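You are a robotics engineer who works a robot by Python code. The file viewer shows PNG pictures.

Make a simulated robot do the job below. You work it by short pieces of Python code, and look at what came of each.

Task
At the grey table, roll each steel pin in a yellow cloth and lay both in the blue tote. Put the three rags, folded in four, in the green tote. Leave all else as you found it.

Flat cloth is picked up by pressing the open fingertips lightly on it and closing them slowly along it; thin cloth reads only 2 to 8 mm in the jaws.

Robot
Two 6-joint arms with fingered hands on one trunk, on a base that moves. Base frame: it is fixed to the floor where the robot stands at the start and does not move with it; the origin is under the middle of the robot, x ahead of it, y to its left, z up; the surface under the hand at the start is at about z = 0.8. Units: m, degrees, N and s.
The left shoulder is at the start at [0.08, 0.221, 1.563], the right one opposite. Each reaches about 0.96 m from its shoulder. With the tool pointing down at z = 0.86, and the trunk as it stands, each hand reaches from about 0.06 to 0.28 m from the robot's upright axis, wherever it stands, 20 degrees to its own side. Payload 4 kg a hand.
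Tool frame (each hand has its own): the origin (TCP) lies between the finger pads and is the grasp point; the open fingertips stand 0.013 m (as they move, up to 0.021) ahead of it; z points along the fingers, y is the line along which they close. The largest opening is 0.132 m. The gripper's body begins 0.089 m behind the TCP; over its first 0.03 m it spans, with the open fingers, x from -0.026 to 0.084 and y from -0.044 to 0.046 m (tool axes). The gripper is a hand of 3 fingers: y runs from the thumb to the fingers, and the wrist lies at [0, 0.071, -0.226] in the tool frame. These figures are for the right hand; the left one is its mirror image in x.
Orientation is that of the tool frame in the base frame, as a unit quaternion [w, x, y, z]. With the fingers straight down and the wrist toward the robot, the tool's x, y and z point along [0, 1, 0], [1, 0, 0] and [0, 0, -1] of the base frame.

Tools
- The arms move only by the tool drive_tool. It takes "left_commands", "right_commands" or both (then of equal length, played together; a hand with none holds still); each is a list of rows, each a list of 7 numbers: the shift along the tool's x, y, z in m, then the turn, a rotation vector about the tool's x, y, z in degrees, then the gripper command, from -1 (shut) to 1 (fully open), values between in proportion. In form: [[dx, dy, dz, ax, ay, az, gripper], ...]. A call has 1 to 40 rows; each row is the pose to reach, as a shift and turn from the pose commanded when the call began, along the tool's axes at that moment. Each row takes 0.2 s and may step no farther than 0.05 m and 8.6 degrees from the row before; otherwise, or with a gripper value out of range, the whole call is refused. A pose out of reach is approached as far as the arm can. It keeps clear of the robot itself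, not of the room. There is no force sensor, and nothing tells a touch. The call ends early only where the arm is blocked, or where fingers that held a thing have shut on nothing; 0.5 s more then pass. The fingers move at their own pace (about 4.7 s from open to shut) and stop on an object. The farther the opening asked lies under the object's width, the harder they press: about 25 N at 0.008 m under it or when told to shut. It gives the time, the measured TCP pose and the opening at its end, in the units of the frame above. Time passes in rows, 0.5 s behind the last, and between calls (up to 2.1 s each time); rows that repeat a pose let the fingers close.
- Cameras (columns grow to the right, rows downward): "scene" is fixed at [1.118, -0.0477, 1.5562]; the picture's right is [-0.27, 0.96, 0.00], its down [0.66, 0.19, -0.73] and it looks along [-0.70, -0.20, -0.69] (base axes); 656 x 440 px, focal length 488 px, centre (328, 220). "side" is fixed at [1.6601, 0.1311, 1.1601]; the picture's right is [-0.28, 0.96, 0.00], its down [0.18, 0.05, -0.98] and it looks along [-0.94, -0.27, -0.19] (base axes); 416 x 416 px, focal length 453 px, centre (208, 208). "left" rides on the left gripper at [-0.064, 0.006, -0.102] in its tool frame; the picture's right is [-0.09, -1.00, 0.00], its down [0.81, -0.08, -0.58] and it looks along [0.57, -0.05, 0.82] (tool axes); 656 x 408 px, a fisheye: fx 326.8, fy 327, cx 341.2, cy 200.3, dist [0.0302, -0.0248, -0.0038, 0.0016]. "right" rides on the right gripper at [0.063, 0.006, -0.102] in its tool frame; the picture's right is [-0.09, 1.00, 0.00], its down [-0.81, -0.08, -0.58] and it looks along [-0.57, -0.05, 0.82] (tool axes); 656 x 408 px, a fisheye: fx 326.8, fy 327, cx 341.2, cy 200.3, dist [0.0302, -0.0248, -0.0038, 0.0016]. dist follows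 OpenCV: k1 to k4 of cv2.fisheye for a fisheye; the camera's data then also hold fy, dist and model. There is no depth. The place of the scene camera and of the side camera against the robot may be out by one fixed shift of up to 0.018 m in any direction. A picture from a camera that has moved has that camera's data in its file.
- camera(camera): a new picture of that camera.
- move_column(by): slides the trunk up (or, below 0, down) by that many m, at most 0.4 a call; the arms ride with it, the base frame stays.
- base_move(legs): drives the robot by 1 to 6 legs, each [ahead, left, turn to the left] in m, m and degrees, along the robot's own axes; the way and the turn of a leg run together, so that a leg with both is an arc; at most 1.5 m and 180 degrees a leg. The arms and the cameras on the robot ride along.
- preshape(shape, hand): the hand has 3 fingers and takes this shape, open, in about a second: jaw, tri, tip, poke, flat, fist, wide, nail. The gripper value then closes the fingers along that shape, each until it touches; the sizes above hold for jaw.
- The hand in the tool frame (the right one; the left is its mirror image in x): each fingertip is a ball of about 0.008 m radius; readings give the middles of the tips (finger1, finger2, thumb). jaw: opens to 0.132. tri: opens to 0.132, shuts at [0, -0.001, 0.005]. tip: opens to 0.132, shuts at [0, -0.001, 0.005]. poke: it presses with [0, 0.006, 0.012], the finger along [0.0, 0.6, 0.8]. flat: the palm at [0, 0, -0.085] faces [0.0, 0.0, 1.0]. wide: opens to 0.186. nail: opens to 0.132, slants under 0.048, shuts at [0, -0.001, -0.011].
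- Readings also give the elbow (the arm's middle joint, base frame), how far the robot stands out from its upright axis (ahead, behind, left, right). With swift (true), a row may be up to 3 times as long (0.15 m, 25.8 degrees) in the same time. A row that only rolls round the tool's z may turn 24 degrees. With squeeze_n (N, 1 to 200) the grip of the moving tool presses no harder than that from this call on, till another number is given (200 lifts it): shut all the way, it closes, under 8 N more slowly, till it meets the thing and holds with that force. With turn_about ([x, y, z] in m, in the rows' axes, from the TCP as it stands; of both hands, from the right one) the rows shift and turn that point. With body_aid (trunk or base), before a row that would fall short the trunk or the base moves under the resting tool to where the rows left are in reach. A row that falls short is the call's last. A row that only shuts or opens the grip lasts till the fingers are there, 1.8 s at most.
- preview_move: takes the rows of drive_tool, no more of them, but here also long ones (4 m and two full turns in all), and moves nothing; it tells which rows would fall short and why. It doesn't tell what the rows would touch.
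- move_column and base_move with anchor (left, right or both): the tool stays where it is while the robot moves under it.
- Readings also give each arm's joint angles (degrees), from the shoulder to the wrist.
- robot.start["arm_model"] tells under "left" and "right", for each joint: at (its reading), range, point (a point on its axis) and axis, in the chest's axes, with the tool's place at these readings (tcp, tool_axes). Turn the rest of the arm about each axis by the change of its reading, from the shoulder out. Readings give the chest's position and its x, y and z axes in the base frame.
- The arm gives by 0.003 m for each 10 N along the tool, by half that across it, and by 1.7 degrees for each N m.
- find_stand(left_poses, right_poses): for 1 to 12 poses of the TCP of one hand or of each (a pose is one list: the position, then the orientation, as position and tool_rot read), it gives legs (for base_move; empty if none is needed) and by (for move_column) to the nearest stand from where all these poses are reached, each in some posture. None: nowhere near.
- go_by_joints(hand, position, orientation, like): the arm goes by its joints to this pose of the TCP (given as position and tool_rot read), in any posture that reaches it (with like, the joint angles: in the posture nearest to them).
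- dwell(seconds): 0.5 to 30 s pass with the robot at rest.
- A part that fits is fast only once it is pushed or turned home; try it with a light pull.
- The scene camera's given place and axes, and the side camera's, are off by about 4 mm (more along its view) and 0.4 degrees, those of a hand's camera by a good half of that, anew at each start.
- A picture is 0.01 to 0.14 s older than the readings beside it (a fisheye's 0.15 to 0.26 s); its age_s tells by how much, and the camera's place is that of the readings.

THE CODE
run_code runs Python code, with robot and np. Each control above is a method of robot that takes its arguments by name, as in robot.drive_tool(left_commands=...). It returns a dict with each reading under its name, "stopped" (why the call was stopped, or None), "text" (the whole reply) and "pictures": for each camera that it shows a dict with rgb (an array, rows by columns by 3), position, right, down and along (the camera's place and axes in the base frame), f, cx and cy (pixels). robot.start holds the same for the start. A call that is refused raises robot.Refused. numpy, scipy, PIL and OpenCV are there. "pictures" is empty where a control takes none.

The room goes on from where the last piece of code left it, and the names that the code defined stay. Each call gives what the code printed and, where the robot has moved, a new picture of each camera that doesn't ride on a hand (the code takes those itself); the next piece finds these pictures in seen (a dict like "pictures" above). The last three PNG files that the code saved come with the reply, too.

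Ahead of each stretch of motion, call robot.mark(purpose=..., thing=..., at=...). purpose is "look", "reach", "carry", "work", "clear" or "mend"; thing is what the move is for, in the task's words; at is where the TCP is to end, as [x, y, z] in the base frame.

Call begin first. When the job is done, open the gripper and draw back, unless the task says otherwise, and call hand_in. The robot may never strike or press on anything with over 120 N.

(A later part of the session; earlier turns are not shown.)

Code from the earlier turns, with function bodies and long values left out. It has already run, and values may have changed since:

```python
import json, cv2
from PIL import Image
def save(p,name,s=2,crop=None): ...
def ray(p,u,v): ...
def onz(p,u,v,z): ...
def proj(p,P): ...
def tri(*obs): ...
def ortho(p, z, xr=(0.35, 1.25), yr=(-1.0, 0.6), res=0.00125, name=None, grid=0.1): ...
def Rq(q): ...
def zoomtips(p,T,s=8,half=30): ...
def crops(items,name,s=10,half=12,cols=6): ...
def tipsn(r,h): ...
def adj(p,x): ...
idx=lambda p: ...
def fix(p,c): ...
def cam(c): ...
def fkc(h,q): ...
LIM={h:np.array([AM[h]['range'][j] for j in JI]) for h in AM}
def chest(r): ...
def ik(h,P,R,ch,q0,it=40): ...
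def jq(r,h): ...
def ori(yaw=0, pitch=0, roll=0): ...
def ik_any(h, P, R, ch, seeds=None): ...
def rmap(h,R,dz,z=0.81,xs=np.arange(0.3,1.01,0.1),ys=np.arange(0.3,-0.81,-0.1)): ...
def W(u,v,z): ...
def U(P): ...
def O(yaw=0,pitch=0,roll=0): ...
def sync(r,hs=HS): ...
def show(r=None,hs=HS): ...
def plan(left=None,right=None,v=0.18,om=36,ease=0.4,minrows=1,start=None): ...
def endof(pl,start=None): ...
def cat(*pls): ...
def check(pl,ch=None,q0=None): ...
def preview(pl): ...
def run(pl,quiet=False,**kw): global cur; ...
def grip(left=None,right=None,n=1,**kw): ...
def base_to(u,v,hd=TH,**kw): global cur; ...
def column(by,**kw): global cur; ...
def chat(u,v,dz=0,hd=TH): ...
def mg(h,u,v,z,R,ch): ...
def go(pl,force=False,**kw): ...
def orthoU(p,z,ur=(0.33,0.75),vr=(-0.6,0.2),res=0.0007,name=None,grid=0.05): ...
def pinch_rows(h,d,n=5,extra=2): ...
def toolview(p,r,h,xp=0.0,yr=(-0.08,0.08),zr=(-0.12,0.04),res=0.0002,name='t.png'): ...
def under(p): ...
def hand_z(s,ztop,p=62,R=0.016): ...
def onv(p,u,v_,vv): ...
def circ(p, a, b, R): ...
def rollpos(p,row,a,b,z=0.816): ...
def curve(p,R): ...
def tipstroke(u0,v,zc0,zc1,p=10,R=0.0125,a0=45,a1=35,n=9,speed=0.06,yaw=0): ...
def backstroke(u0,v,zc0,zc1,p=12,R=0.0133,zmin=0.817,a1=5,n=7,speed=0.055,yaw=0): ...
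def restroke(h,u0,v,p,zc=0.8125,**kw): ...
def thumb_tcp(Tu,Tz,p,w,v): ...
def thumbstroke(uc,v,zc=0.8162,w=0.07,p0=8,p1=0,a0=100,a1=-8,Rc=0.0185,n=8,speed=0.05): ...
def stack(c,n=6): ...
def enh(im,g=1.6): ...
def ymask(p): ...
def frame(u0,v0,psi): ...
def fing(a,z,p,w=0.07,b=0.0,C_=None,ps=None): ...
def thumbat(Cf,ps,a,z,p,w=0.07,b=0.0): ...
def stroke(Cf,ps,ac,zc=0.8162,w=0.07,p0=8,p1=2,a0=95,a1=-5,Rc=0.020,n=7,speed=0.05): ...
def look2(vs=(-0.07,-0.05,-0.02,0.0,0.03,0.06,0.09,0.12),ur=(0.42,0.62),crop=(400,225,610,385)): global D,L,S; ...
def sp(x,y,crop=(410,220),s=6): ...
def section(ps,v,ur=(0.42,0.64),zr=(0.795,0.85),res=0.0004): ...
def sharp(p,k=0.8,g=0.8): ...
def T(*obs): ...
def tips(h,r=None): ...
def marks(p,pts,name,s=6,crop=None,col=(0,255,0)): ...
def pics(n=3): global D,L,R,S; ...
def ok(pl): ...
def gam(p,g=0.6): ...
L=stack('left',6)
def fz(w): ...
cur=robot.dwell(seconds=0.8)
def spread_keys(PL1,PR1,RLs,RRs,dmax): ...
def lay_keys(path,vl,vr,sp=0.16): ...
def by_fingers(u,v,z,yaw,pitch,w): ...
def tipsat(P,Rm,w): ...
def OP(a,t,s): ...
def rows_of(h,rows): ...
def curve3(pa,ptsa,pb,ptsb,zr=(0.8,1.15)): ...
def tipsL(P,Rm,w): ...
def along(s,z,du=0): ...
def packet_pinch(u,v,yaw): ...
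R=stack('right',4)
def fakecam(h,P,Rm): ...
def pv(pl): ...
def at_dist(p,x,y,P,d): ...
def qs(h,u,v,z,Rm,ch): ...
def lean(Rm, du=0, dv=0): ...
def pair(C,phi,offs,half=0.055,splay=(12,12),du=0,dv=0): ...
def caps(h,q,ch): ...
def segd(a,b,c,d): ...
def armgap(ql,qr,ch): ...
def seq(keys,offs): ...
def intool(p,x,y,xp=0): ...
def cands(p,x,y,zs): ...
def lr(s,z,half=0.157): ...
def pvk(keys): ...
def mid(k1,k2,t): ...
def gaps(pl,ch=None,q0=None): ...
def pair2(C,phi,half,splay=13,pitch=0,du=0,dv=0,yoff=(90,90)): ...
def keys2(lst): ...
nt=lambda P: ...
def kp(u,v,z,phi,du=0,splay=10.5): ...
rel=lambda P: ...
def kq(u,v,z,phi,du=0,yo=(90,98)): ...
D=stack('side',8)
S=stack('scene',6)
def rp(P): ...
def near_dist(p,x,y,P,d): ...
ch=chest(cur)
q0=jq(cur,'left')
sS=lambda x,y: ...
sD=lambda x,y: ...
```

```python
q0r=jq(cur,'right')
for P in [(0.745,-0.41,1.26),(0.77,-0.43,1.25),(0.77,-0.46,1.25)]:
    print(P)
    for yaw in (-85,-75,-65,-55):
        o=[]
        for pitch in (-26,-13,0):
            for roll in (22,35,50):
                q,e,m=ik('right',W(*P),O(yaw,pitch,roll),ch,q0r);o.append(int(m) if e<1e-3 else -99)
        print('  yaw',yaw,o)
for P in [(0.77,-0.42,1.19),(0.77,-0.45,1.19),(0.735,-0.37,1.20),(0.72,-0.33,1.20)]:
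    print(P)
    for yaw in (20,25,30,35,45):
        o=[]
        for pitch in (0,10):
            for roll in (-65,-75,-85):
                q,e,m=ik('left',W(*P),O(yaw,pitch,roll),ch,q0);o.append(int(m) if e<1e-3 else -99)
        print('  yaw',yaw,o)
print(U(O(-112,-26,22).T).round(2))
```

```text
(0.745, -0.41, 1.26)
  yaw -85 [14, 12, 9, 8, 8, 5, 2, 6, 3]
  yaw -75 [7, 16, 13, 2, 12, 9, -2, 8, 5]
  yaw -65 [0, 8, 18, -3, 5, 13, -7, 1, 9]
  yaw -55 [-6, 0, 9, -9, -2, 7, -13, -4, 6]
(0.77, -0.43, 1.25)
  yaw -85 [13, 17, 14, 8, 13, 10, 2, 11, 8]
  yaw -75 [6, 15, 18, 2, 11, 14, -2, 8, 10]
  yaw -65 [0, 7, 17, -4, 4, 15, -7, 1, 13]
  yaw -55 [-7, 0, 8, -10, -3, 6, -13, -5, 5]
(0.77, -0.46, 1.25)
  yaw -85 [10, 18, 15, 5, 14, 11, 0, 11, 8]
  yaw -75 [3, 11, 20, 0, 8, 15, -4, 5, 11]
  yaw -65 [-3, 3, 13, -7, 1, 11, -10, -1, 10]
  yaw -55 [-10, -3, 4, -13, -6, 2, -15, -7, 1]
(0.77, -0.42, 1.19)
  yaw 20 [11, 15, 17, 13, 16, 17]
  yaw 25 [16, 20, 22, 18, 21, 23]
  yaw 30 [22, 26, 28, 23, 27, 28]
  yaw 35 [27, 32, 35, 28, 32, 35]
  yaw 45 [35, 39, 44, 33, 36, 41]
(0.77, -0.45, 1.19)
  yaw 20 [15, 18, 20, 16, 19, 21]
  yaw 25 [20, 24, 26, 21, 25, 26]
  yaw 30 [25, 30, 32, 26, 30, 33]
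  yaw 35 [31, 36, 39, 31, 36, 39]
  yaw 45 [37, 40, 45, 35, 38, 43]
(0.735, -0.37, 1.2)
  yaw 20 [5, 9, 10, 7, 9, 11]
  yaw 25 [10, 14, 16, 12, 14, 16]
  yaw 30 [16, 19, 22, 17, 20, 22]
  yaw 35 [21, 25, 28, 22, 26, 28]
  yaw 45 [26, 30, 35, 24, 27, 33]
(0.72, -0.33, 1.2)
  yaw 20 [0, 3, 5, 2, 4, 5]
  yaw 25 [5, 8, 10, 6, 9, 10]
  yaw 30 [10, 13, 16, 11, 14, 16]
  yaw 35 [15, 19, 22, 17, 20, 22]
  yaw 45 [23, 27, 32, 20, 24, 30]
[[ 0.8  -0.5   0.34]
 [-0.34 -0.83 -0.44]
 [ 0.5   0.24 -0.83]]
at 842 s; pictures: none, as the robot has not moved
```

```python
pl=plan(left=[(W(0.738,-0.332,1.21),O(27,0,-80),0.028)],right=[(W(0.765,-0.43,1.262),O(-72,-27,32),0)],v=0.12,om=24,ease=0.8)
check(pl);gaps(pl)
robot.mark(purpose='reach',thing='purple rag (edge under the held corner)',at=[float(x) for x in W(0.738,-0.332,1.21)])
go(pl,squeeze_n=20)
pics(4)
save(gam(S,0.8),'s.png',3,(80,100,420,440));save(gam(D,0.8),'d.png',4,(60,30,290,290));save(gam(L,0.7),'l.png',2)
```

```text
left 12 rows margins [18, 17, 16, 15, 14, 13, 13, 12, 12, 11, 11, 11] q end [  -2.   -2.  107.   85. -103.   20.] maxdq 3
right 12 rows margins [10, 11, 11, 12, 14, 15, 17, 17, 14, 12, 10, 10] q end [  13.    7.  124.   80. -105.   99.] maxdq 5
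gaps [186, 184, 180, 175, 163, 144, 126, 108, 94, 84, 79, 77]
left 12 rows margins [18, 17, 16, 15, 14, 13, 13, 12, 12, 11, 11, 11] q end [  -2.   -2.  107.   85. -103.   20.] maxdq 3
right 12 rows margins [10, 11, 11, 12, 14, 15, 17, 17, 14, 12, 10, 10] q end [  13.    7.  124.   80. -105.   99.] maxdq 5
NOTE ["left joints allow a turn about the tool's z of: [180.0, -150.0]", "right joints allow a turn about the tool's z of: [80.0, -10.0]"]
t 844.8 stopped None base [0.3048, -0.2711, 8.8] chest z 1.5771
  left uvz [ 0.7382 -0.3304  1.21  ] err mm [0.2 1.6 0. ] deg [-0.1  0.1 -0. ] w 0.0281 tips [[-0.012, 0.0218, 0.0043], [0.0124, 0.0218, 0.005], [0.0004, -0.0227, 0.0038]] q [-1.5, -2.6, 0.0, 107.1, 85.6, -103.6, 19.5]
  right uvz [ 0.7639 -0.4294  1.2613] err mm [-1.1  0.6 -0.7] deg [-0.3  0.1  0.1] w 0.0029 tips [[0.0124, 0.0107, 0.0051], [-0.0121, 0.014, 0.0029], [0.0, 0.0, 0.001]] q [12.0, 6.2, 0.0, 124.2, 79.9, -104.5, 98.8]
at 846 s; pictures: scene, side, s.png, d.png, l.png
```

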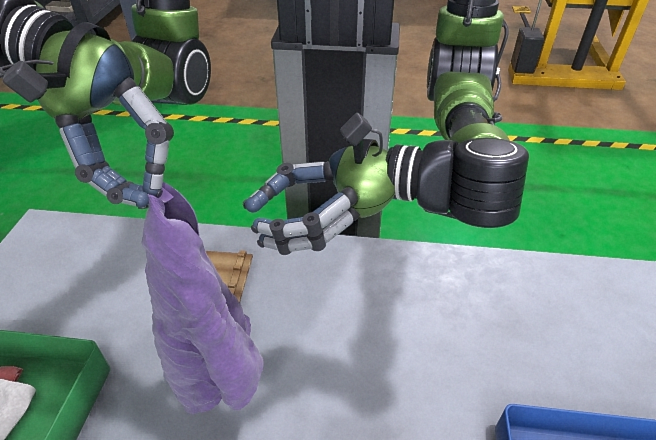

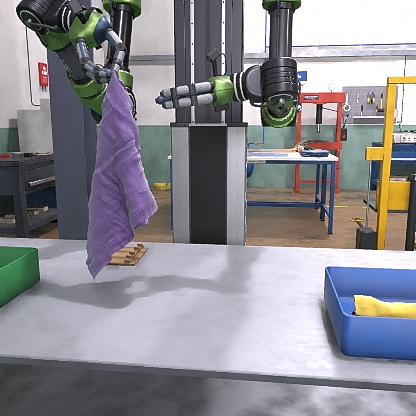

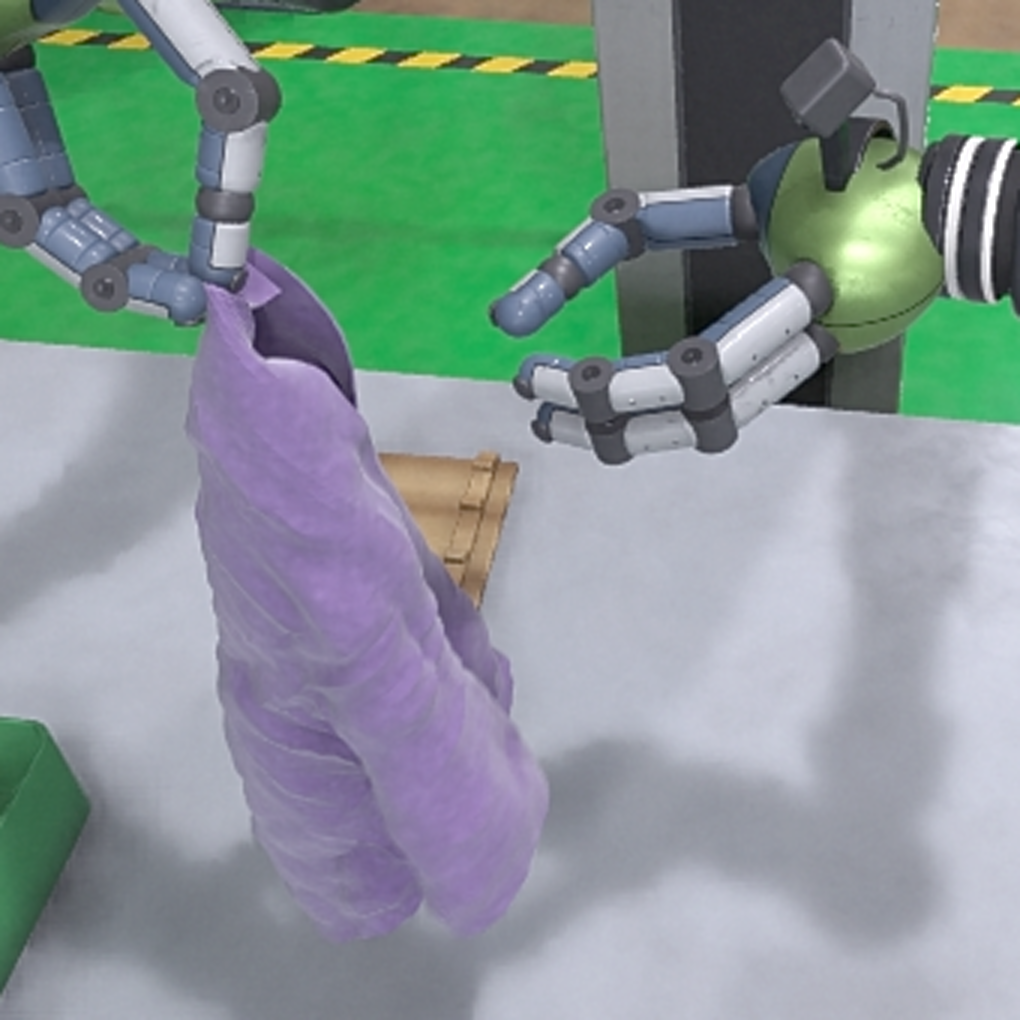

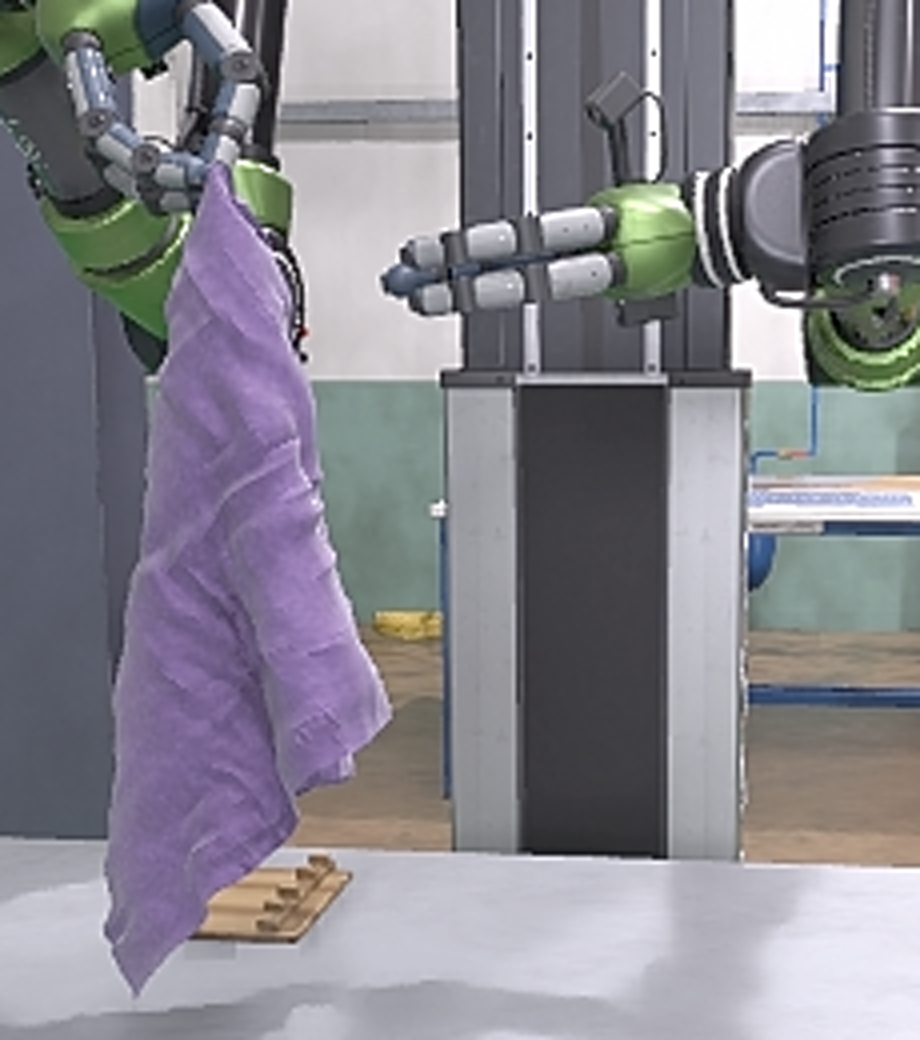

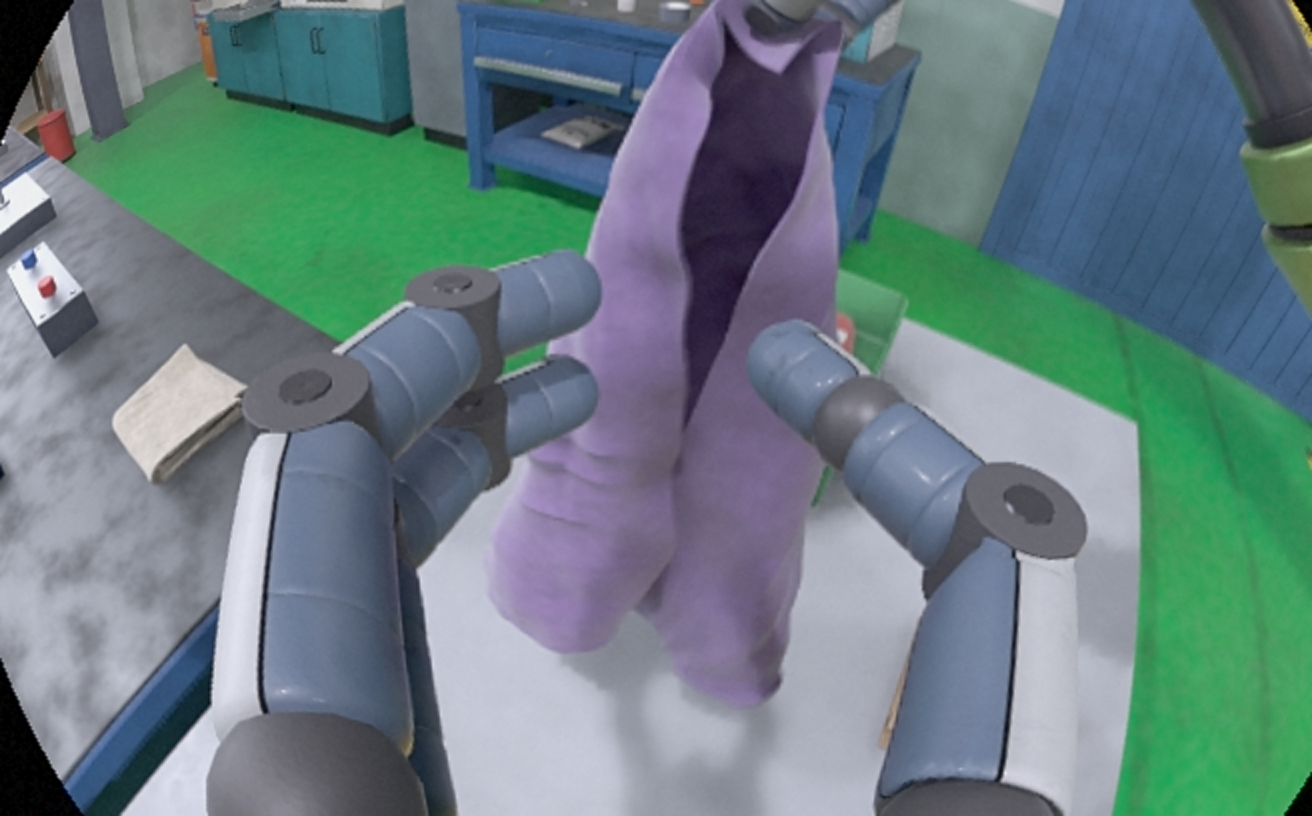

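```python
sS=lambda x,y:(80+x/3-0.33,100+y/3-0.33);sL=lambda x,y:(x/2-0.25,y/2-0.25)
FE=[sL(*p) for p in [(722,25),(722,65),(710,95),(700,150),(682,205),(682,245),(690,290),(686,330),(688,410)]]
print('front');fe=curve3(S,[sS(*p) for p in [(252,320),(255,355),(290,358),(322,368),(345,400),(365,425),(375,455)]],L,FE,(1.1,1.3))
NE=[sL(*p) for p in [(840,25),(825,70),(810,140),(795,190),(760,250),(730,320),(690,420)]]
print('near');ne=curve3(S,[sS(*p) for p in [(255,252),(295,275),(335,320),(350,360),(355,400)]],L,NE,(1.1,1.3))
print(U(tips('left')).round(4),U(tips('right')).round(4))
for p in FE: print(p,at_dist(L,*p,np.array(cur['right_position']),0.0).round(3))
```

```text
front
(163.67, 206.33666666666667) [ 0.773 -0.417  1.248] 0.8
(164.67, 218.0033333333333) [ 0.775 -0.419  1.234] 0.6
(176.33666666666667, 219.0033333333333) [ 0.771 -0.409  1.23 ] 1.1
(187.0033333333333, 222.33666666666667) [ 0.769 -0.4    1.224] 0.6
(194.67, 233.00333333333333) [ 0.769 -0.395  1.21 ] 1.1
(201.33666666666667, 241.33666666666664) [ 0.766 -0.391  1.195] 0.7
(204.67, 251.33666666666664) [ 0.763 -0.392  1.176] 0.4
near
(164.67, 183.67) [ 0.744 -0.426  1.252] 1.2
(178.0033333333333, 191.33666666666667) [ 0.743 -0.415  1.242] 0.1
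(191.33666666666667, 206.33666666666667) [ 0.742 -0.405  1.221] 0.3
(196.33666666666667, 219.67) [ 0.745 -0.402  1.205] 0.7
(198.0033333333333, 233.00333333333333) [ 0.749 -0.402  1.189] 0.9
[[ 0.7606 -0.3261  1.221 ]
 [ 0.7589 -0.323   1.1969]
 [ 0.7197 -0.344   1.209 ]] [[ 0.7797 -0.4354  1.2585]
 [ 0.7582 -0.4402  1.2471]
 [ 0.7643 -0.4289  1.2605]]
(360.75, 12.25) [ 0.776 -0.422  1.25 ]
(360.75, 32.25) [ 0.774 -0.419  1.239]
(354.75, 47.25) [ 0.774 -0.414  1.231]
(349.75, 74.75) [ 0.771 -0.406  1.218]
(340.75, 102.25) [ 0.77  -0.394  1.205]
(340.75, 122.25) [ 0.765 -0.387  1.198]
(344.75, 144.75) [ 0.757 -0.379  1.191]
(342.75, 164.75) [ 0.753 -0.369  1.186]
(343.75, 204.75) [ 0.741 -0.349  1.18 ]
at 846 s; pictures: none, as the robot has not moved
```

```python
RL=O(27,0,-80)
pl=plan(left=[(W(0.766,-0.368,1.214),RL,0.028,0.09),(W(0.777,-0.390,1.214),RL,0.028,0.06),(W(0.789,-0.409,1.211),RL,0.028,0.05)],v=0.08,ease=0.5)
robot.mark(purpose='reach',thing='purple rag (edge under the held corner)',at=[float(x) for x in W(0.789,-0.409,1.211)])
go(pl,squeeze_n=20)
pics(3)
save(gam(S,0.8),'s.png',3,(80,100,420,440));save(gam(R,0.8),'r.png',2);save(gam(L,0.7),'l.png',2)
```

```text
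left 10 rows margins [12, 13, 15, 16, 18, 19, 20, 21, 21, 21] q end [-12.   7.  97.  83. -93.  20.] maxdq 2
NOTE ["left joints allow a turn about the tool's z of: [200.0, -150.0]"]
t 848.5 stopped None base [0.3048, -0.2711, 8.8] chest z 1.5771
  left uvz [ 0.7897 -0.4076  1.2111] err mm [0.7 1.4 0.1] deg [-0.3  0.   0.1] w 0.0281 tips [[-0.012, 0.0218, 0.0043], [0.0124, 0.0218, 0.005], [0.0004, -0.0227, 0.0038]] q [-11.9, 6.3, 0.0, 97.0, 83.1, -93.3, 19.3]
at 850 s; pictures: scene, side, s.png, r.png, l.png
```

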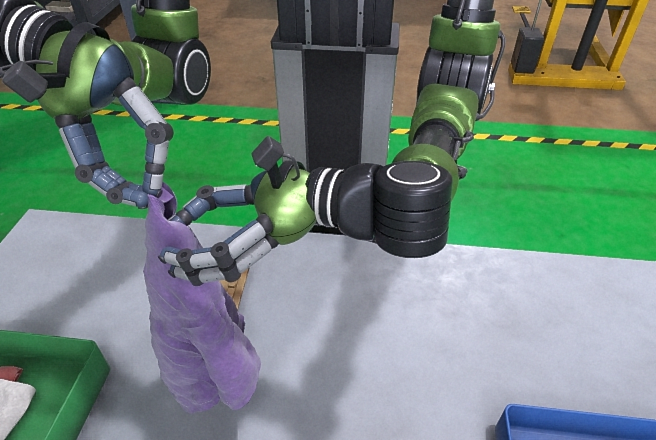

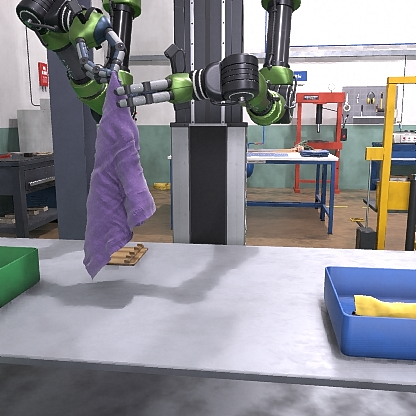

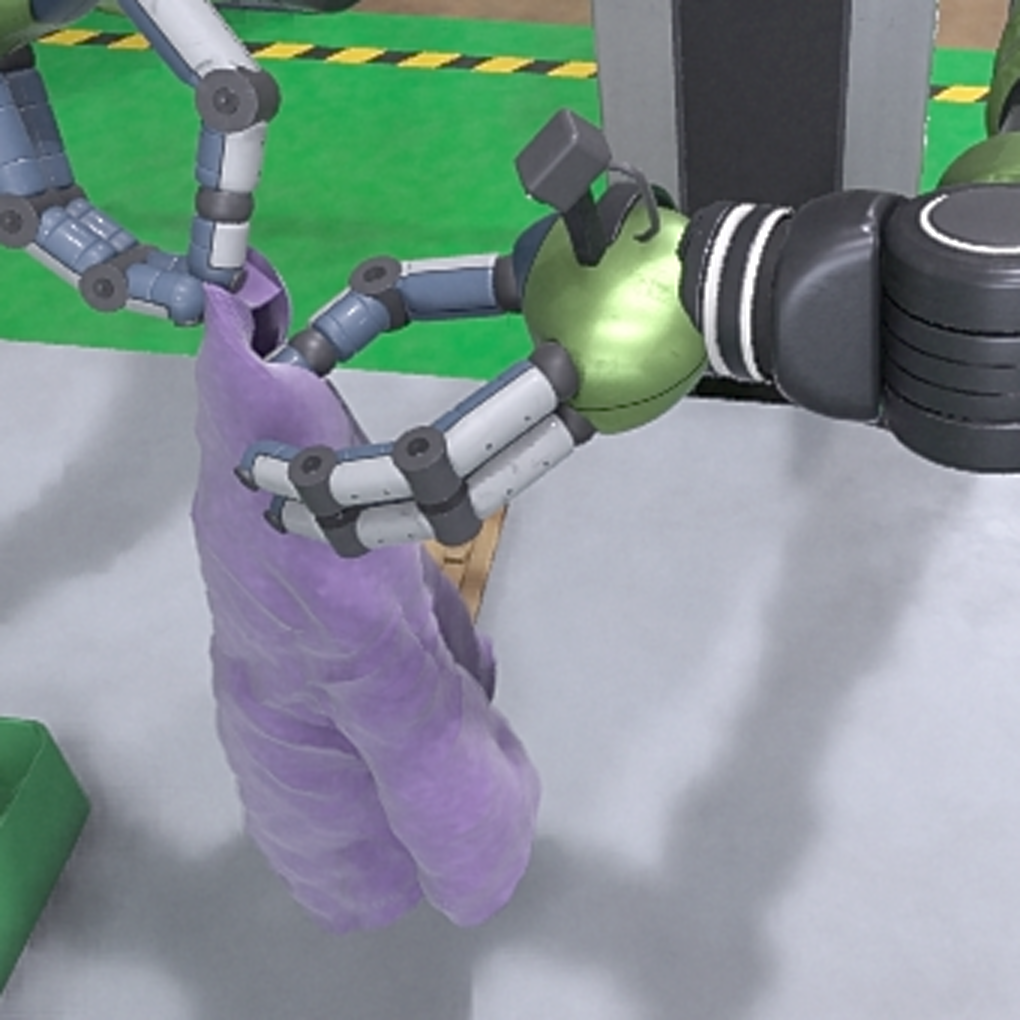

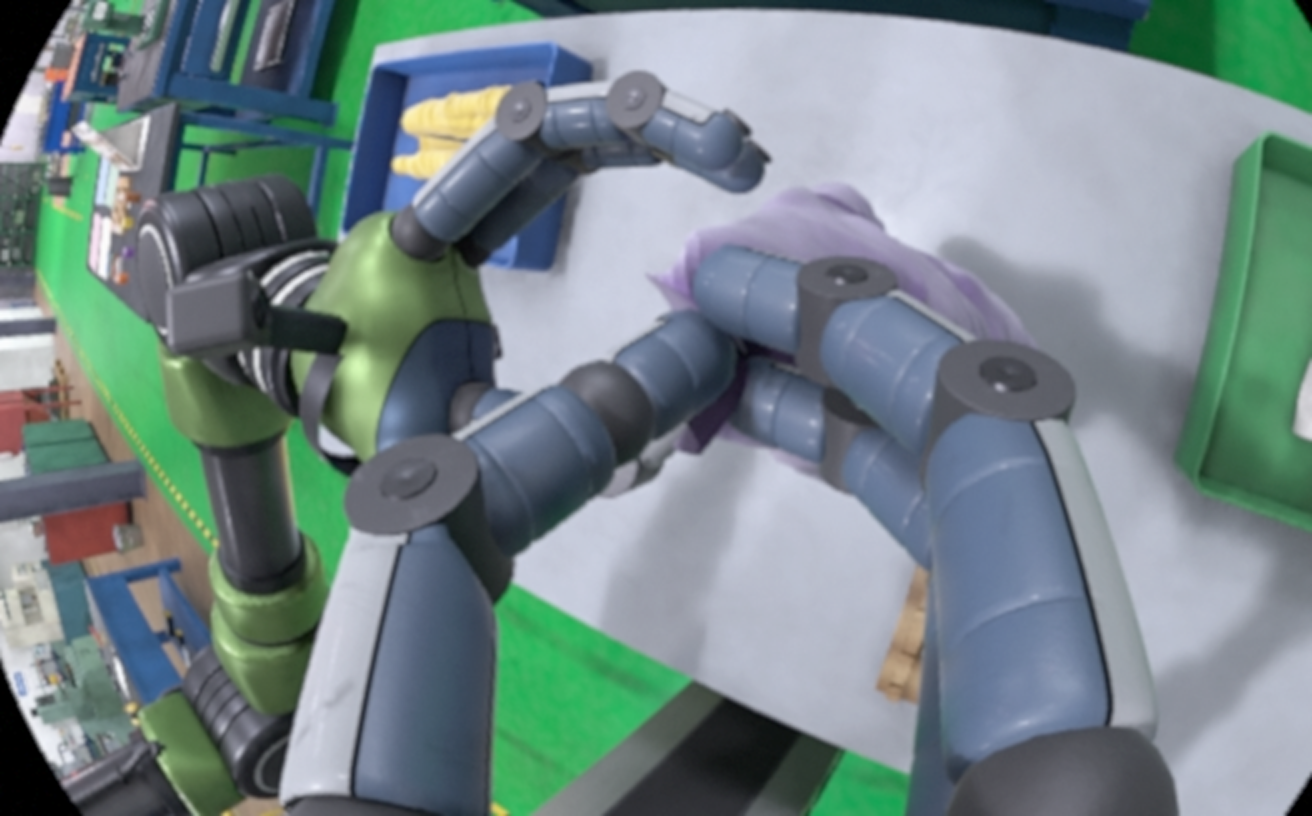

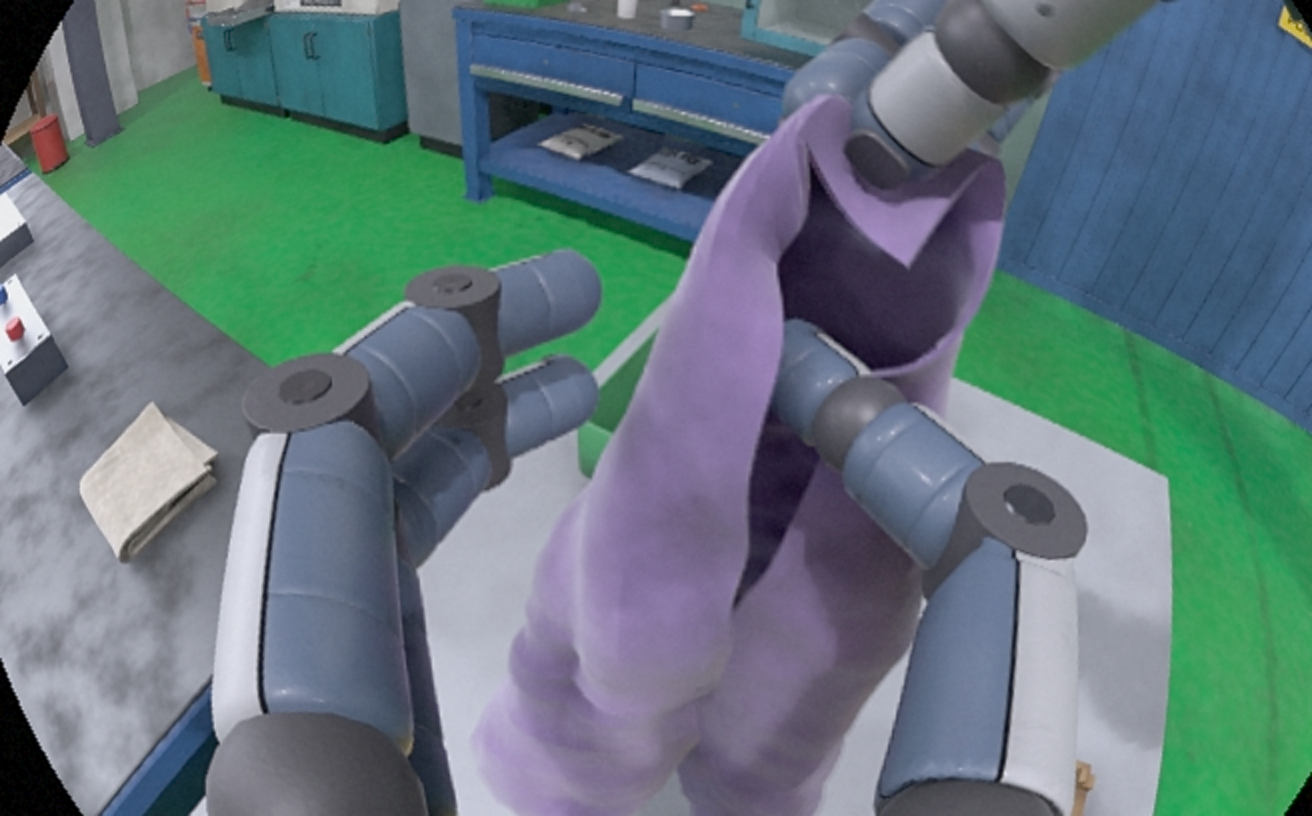

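```python
pl=plan(left=[(W(0.797,-0.401,1.18),RL,0.016,0.06),(W(0.802,-0.389,1.125),RL,0.016,0.07)],v=0.08,ease=0.5)
robot.mark(purpose='reach',thing='purple rag (slide along the edge to its corner)',at=[float(x) for x in W(0.802,-0.389,1.125)])
go(pl,squeeze_n=20)
pics(3)
save(gam(S,0.8),'s.png',3,(80,100,420,440));save(gam(D,0.8),'d.png',4,(60,30,290,290));save(gam(L,0.7),'l.png',2)
```

```text
left 10 rows margins [21, 21, 21, 21, 21, 21, 20, 20, 20, 20] q end [ -9.   8.  81.  82. -94.   5.] maxdq 2
NOTE ["left joints allow a turn about the tool's z of: [180.0, -160.0]"]
t 852.3 stopped None base [0.3048, -0.2711, 8.8] chest z 1.5771
  left uvz [ 0.803  -0.3876  1.1246] err mm [ 1.   1.4 -0.4] deg [-0.4  0.1 -0. ] w 0.0158 tips [[-0.0117, 0.0164, 0.0045], [0.0127, 0.0147, 0.0051], [-0.0005, -0.0169, 0.0037]] q [-8.9, 8.0, 0.0, 80.4, 82.5, -94.5, 4.1]
at 853 s; pictures: scene, side, s.png, d.png, l.png
```

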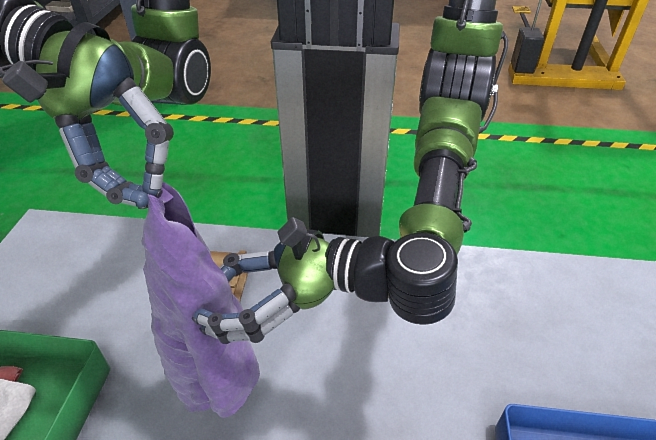

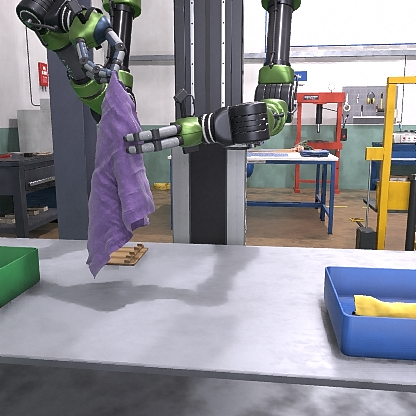

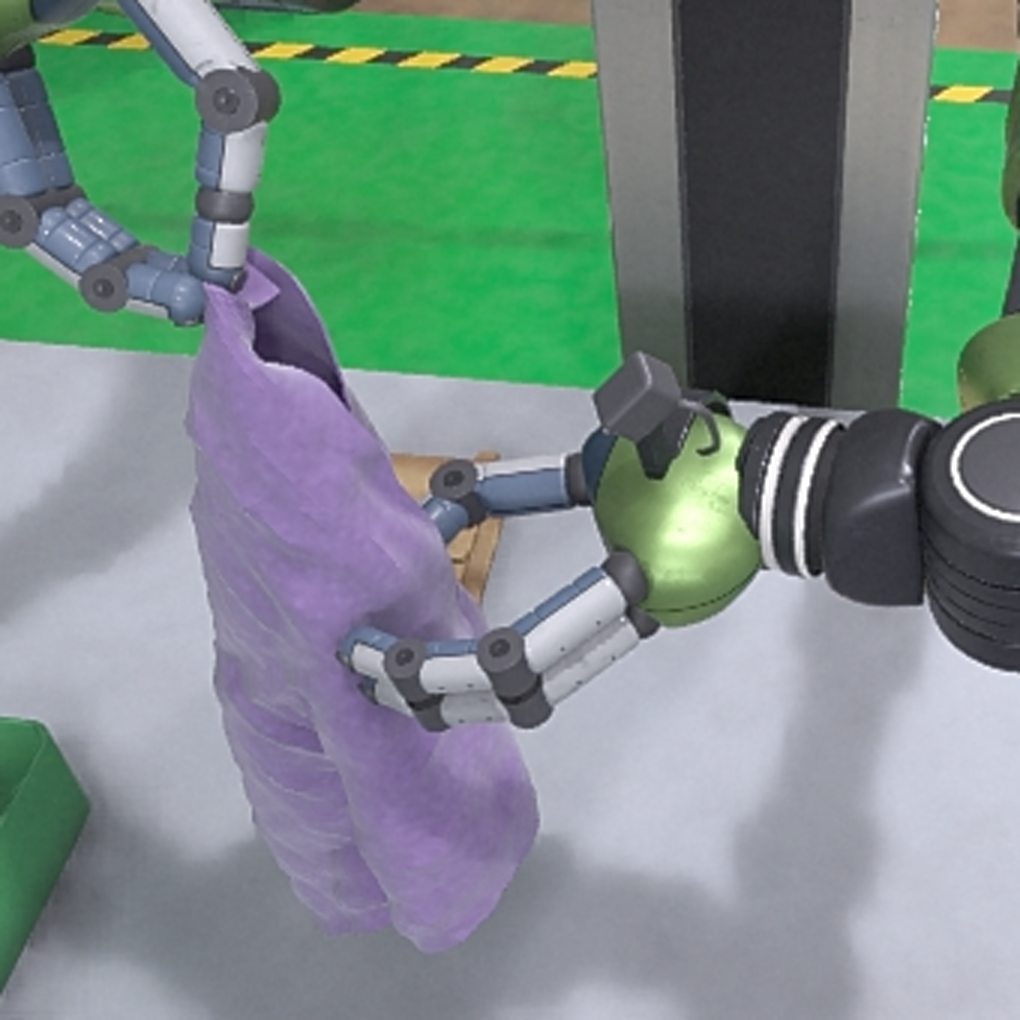

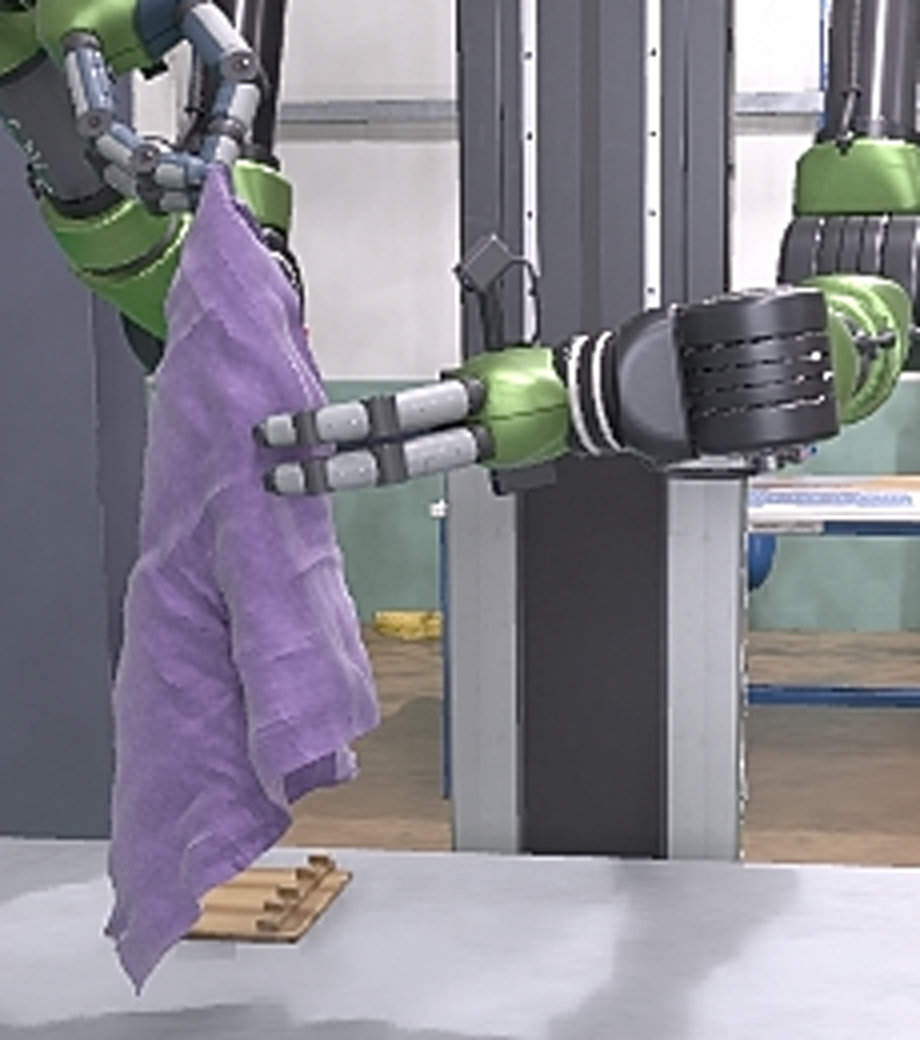

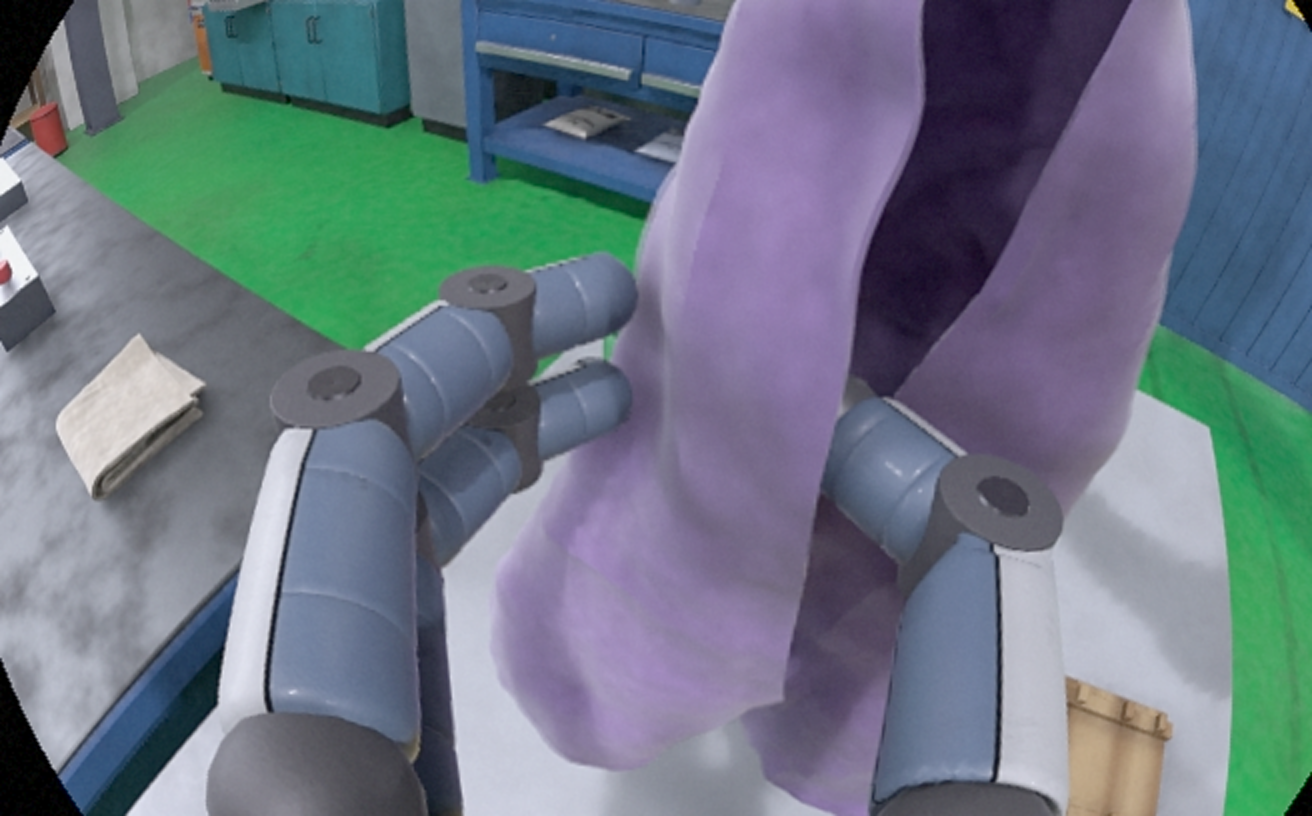

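```python
PR=np.array(cur['right_position'])
for d in (0.27,0.28,0.29,0.30): print(d,at_dist(L,*sL(783,697),PR,d).round(4))
for p,d in [((860,280),0.10),((835,440),0.135),((815,520),0.16),((800,600),0.21)]: print(p,at_dist(L,*sL(*p),PR,d).round(4))
sD=lambda x,y:(60+x/4-0.38,30+y/4-0.38)
print(U(tips('left')).round(4))
# candidates along the corner ray seen in the fixed cameras
im=cv2.resize(gam(D,0.8)[170:260,100:180],None,fx=10,fy=10,interpolation=cv2.INTER_CUBIC)
im2=cv2.resize(gam(S,0.8)[280:430,160:290],None,fx=6,fy=6,interpolation=cv2.INTER_CUBIC)
for d in (0.26,0.27,0.28,0.29,0.30,0.31):
    P=W(*at_dist(L,*sL(783,697),PR,d));q=proj(D,P);cv2.circle(im,(int((q[0]-100+0.5)*10),int((q[1]-170+0.5)*10)),3,(255,0,0),-1)
    q=proj(S,P);cv2.circle(im2,(int((q[0]-160+0.5)*6),int((q[1]-280+0.5)*6)),3,(255,0,0),-1)
Image.fromarray(np.hstack([im,im2])).save('d.png')
```

```text
0.27 [ 0.753  -0.3971  0.9935]
0.28 [ 0.7523 -0.4017  0.983 ]
0.29 [ 0.7517 -0.4062  0.9726]
0.3 [ 0.751  -0.4107  0.9623]
(860, 280) [ 0.7731 -0.3707  1.1655]
(835, 440) [ 0.7695 -0.3718  1.1393]
(815, 520) [ 0.7679 -0.3815  1.1087]
(800, 600) [ 0.7633 -0.3983  1.0537]
[[ 0.8205 -0.3859  1.1353]
 [ 0.8173 -0.3835  1.1112]
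 [ 0.7896 -0.3986  1.1245]]
at 853 s; pictures: d.png
```

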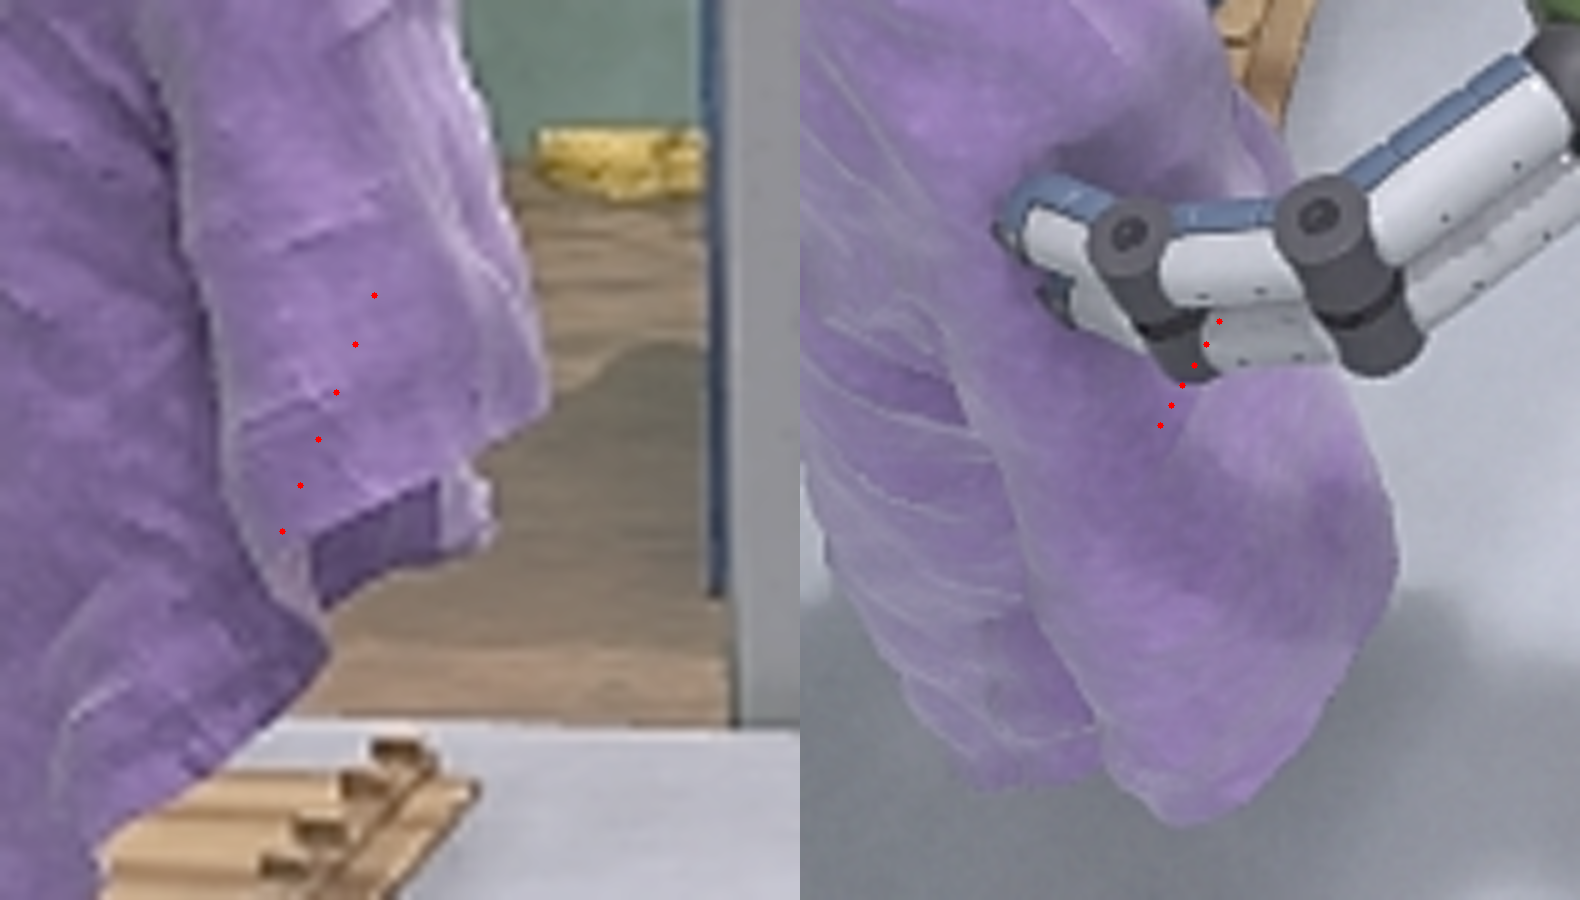

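```python
pl=plan(left=[(W(0.799,-0.372,1.09),RL,0.016,0.06),(W(0.793,-0.352,1.048),RL,0.016,0.06)],v=0.08,ease=0.5)
robot.mark(purpose='reach',thing='purple rag (slide along the edge to its corner)',at=[float(x) for x in W(0.793,-0.352,1.048)])
go(pl,squeeze_n=20)
pics(3);print(np.linalg.norm(np.array(cur['right_position'])-cur['left_position']))
save(gam(S,0.8),'s.png',3,(80,100,420,440));save(gam(D,0.8),'d.png',4,(60,30,290,290));save(gam(L,0.7),'l.png',2)
```

```text
left 10 rows margins [20, 20, 20, 19, 19, 19, 18, 18, 18, 18] q end [ -5.   9.  66.  80. -97. -10.] maxdq 2
NOTE ["left joints allow a turn about the tool's z of: [160.0, -170.0]"]
t 855.1 stopped None base [0.3048, -0.2711, 8.8] chest z 1.5771
  left uvz [ 0.794  -0.3508  1.0473] err mm [ 1.   1.2 -0.7] deg [-0.4  0.1 -0. ] w 0.0158 tips [[-0.0117, 0.0164, 0.0045], [0.0127, 0.0147, 0.0051], [-0.0005, -0.0169, 0.0037]] q [-4.1, 9.3, 0.0, 65.4, 80.4, -97.2, -10.2]
0.22983883483867576
at 855 s; pictures: scene, side, s.png, d.png, l.png
```

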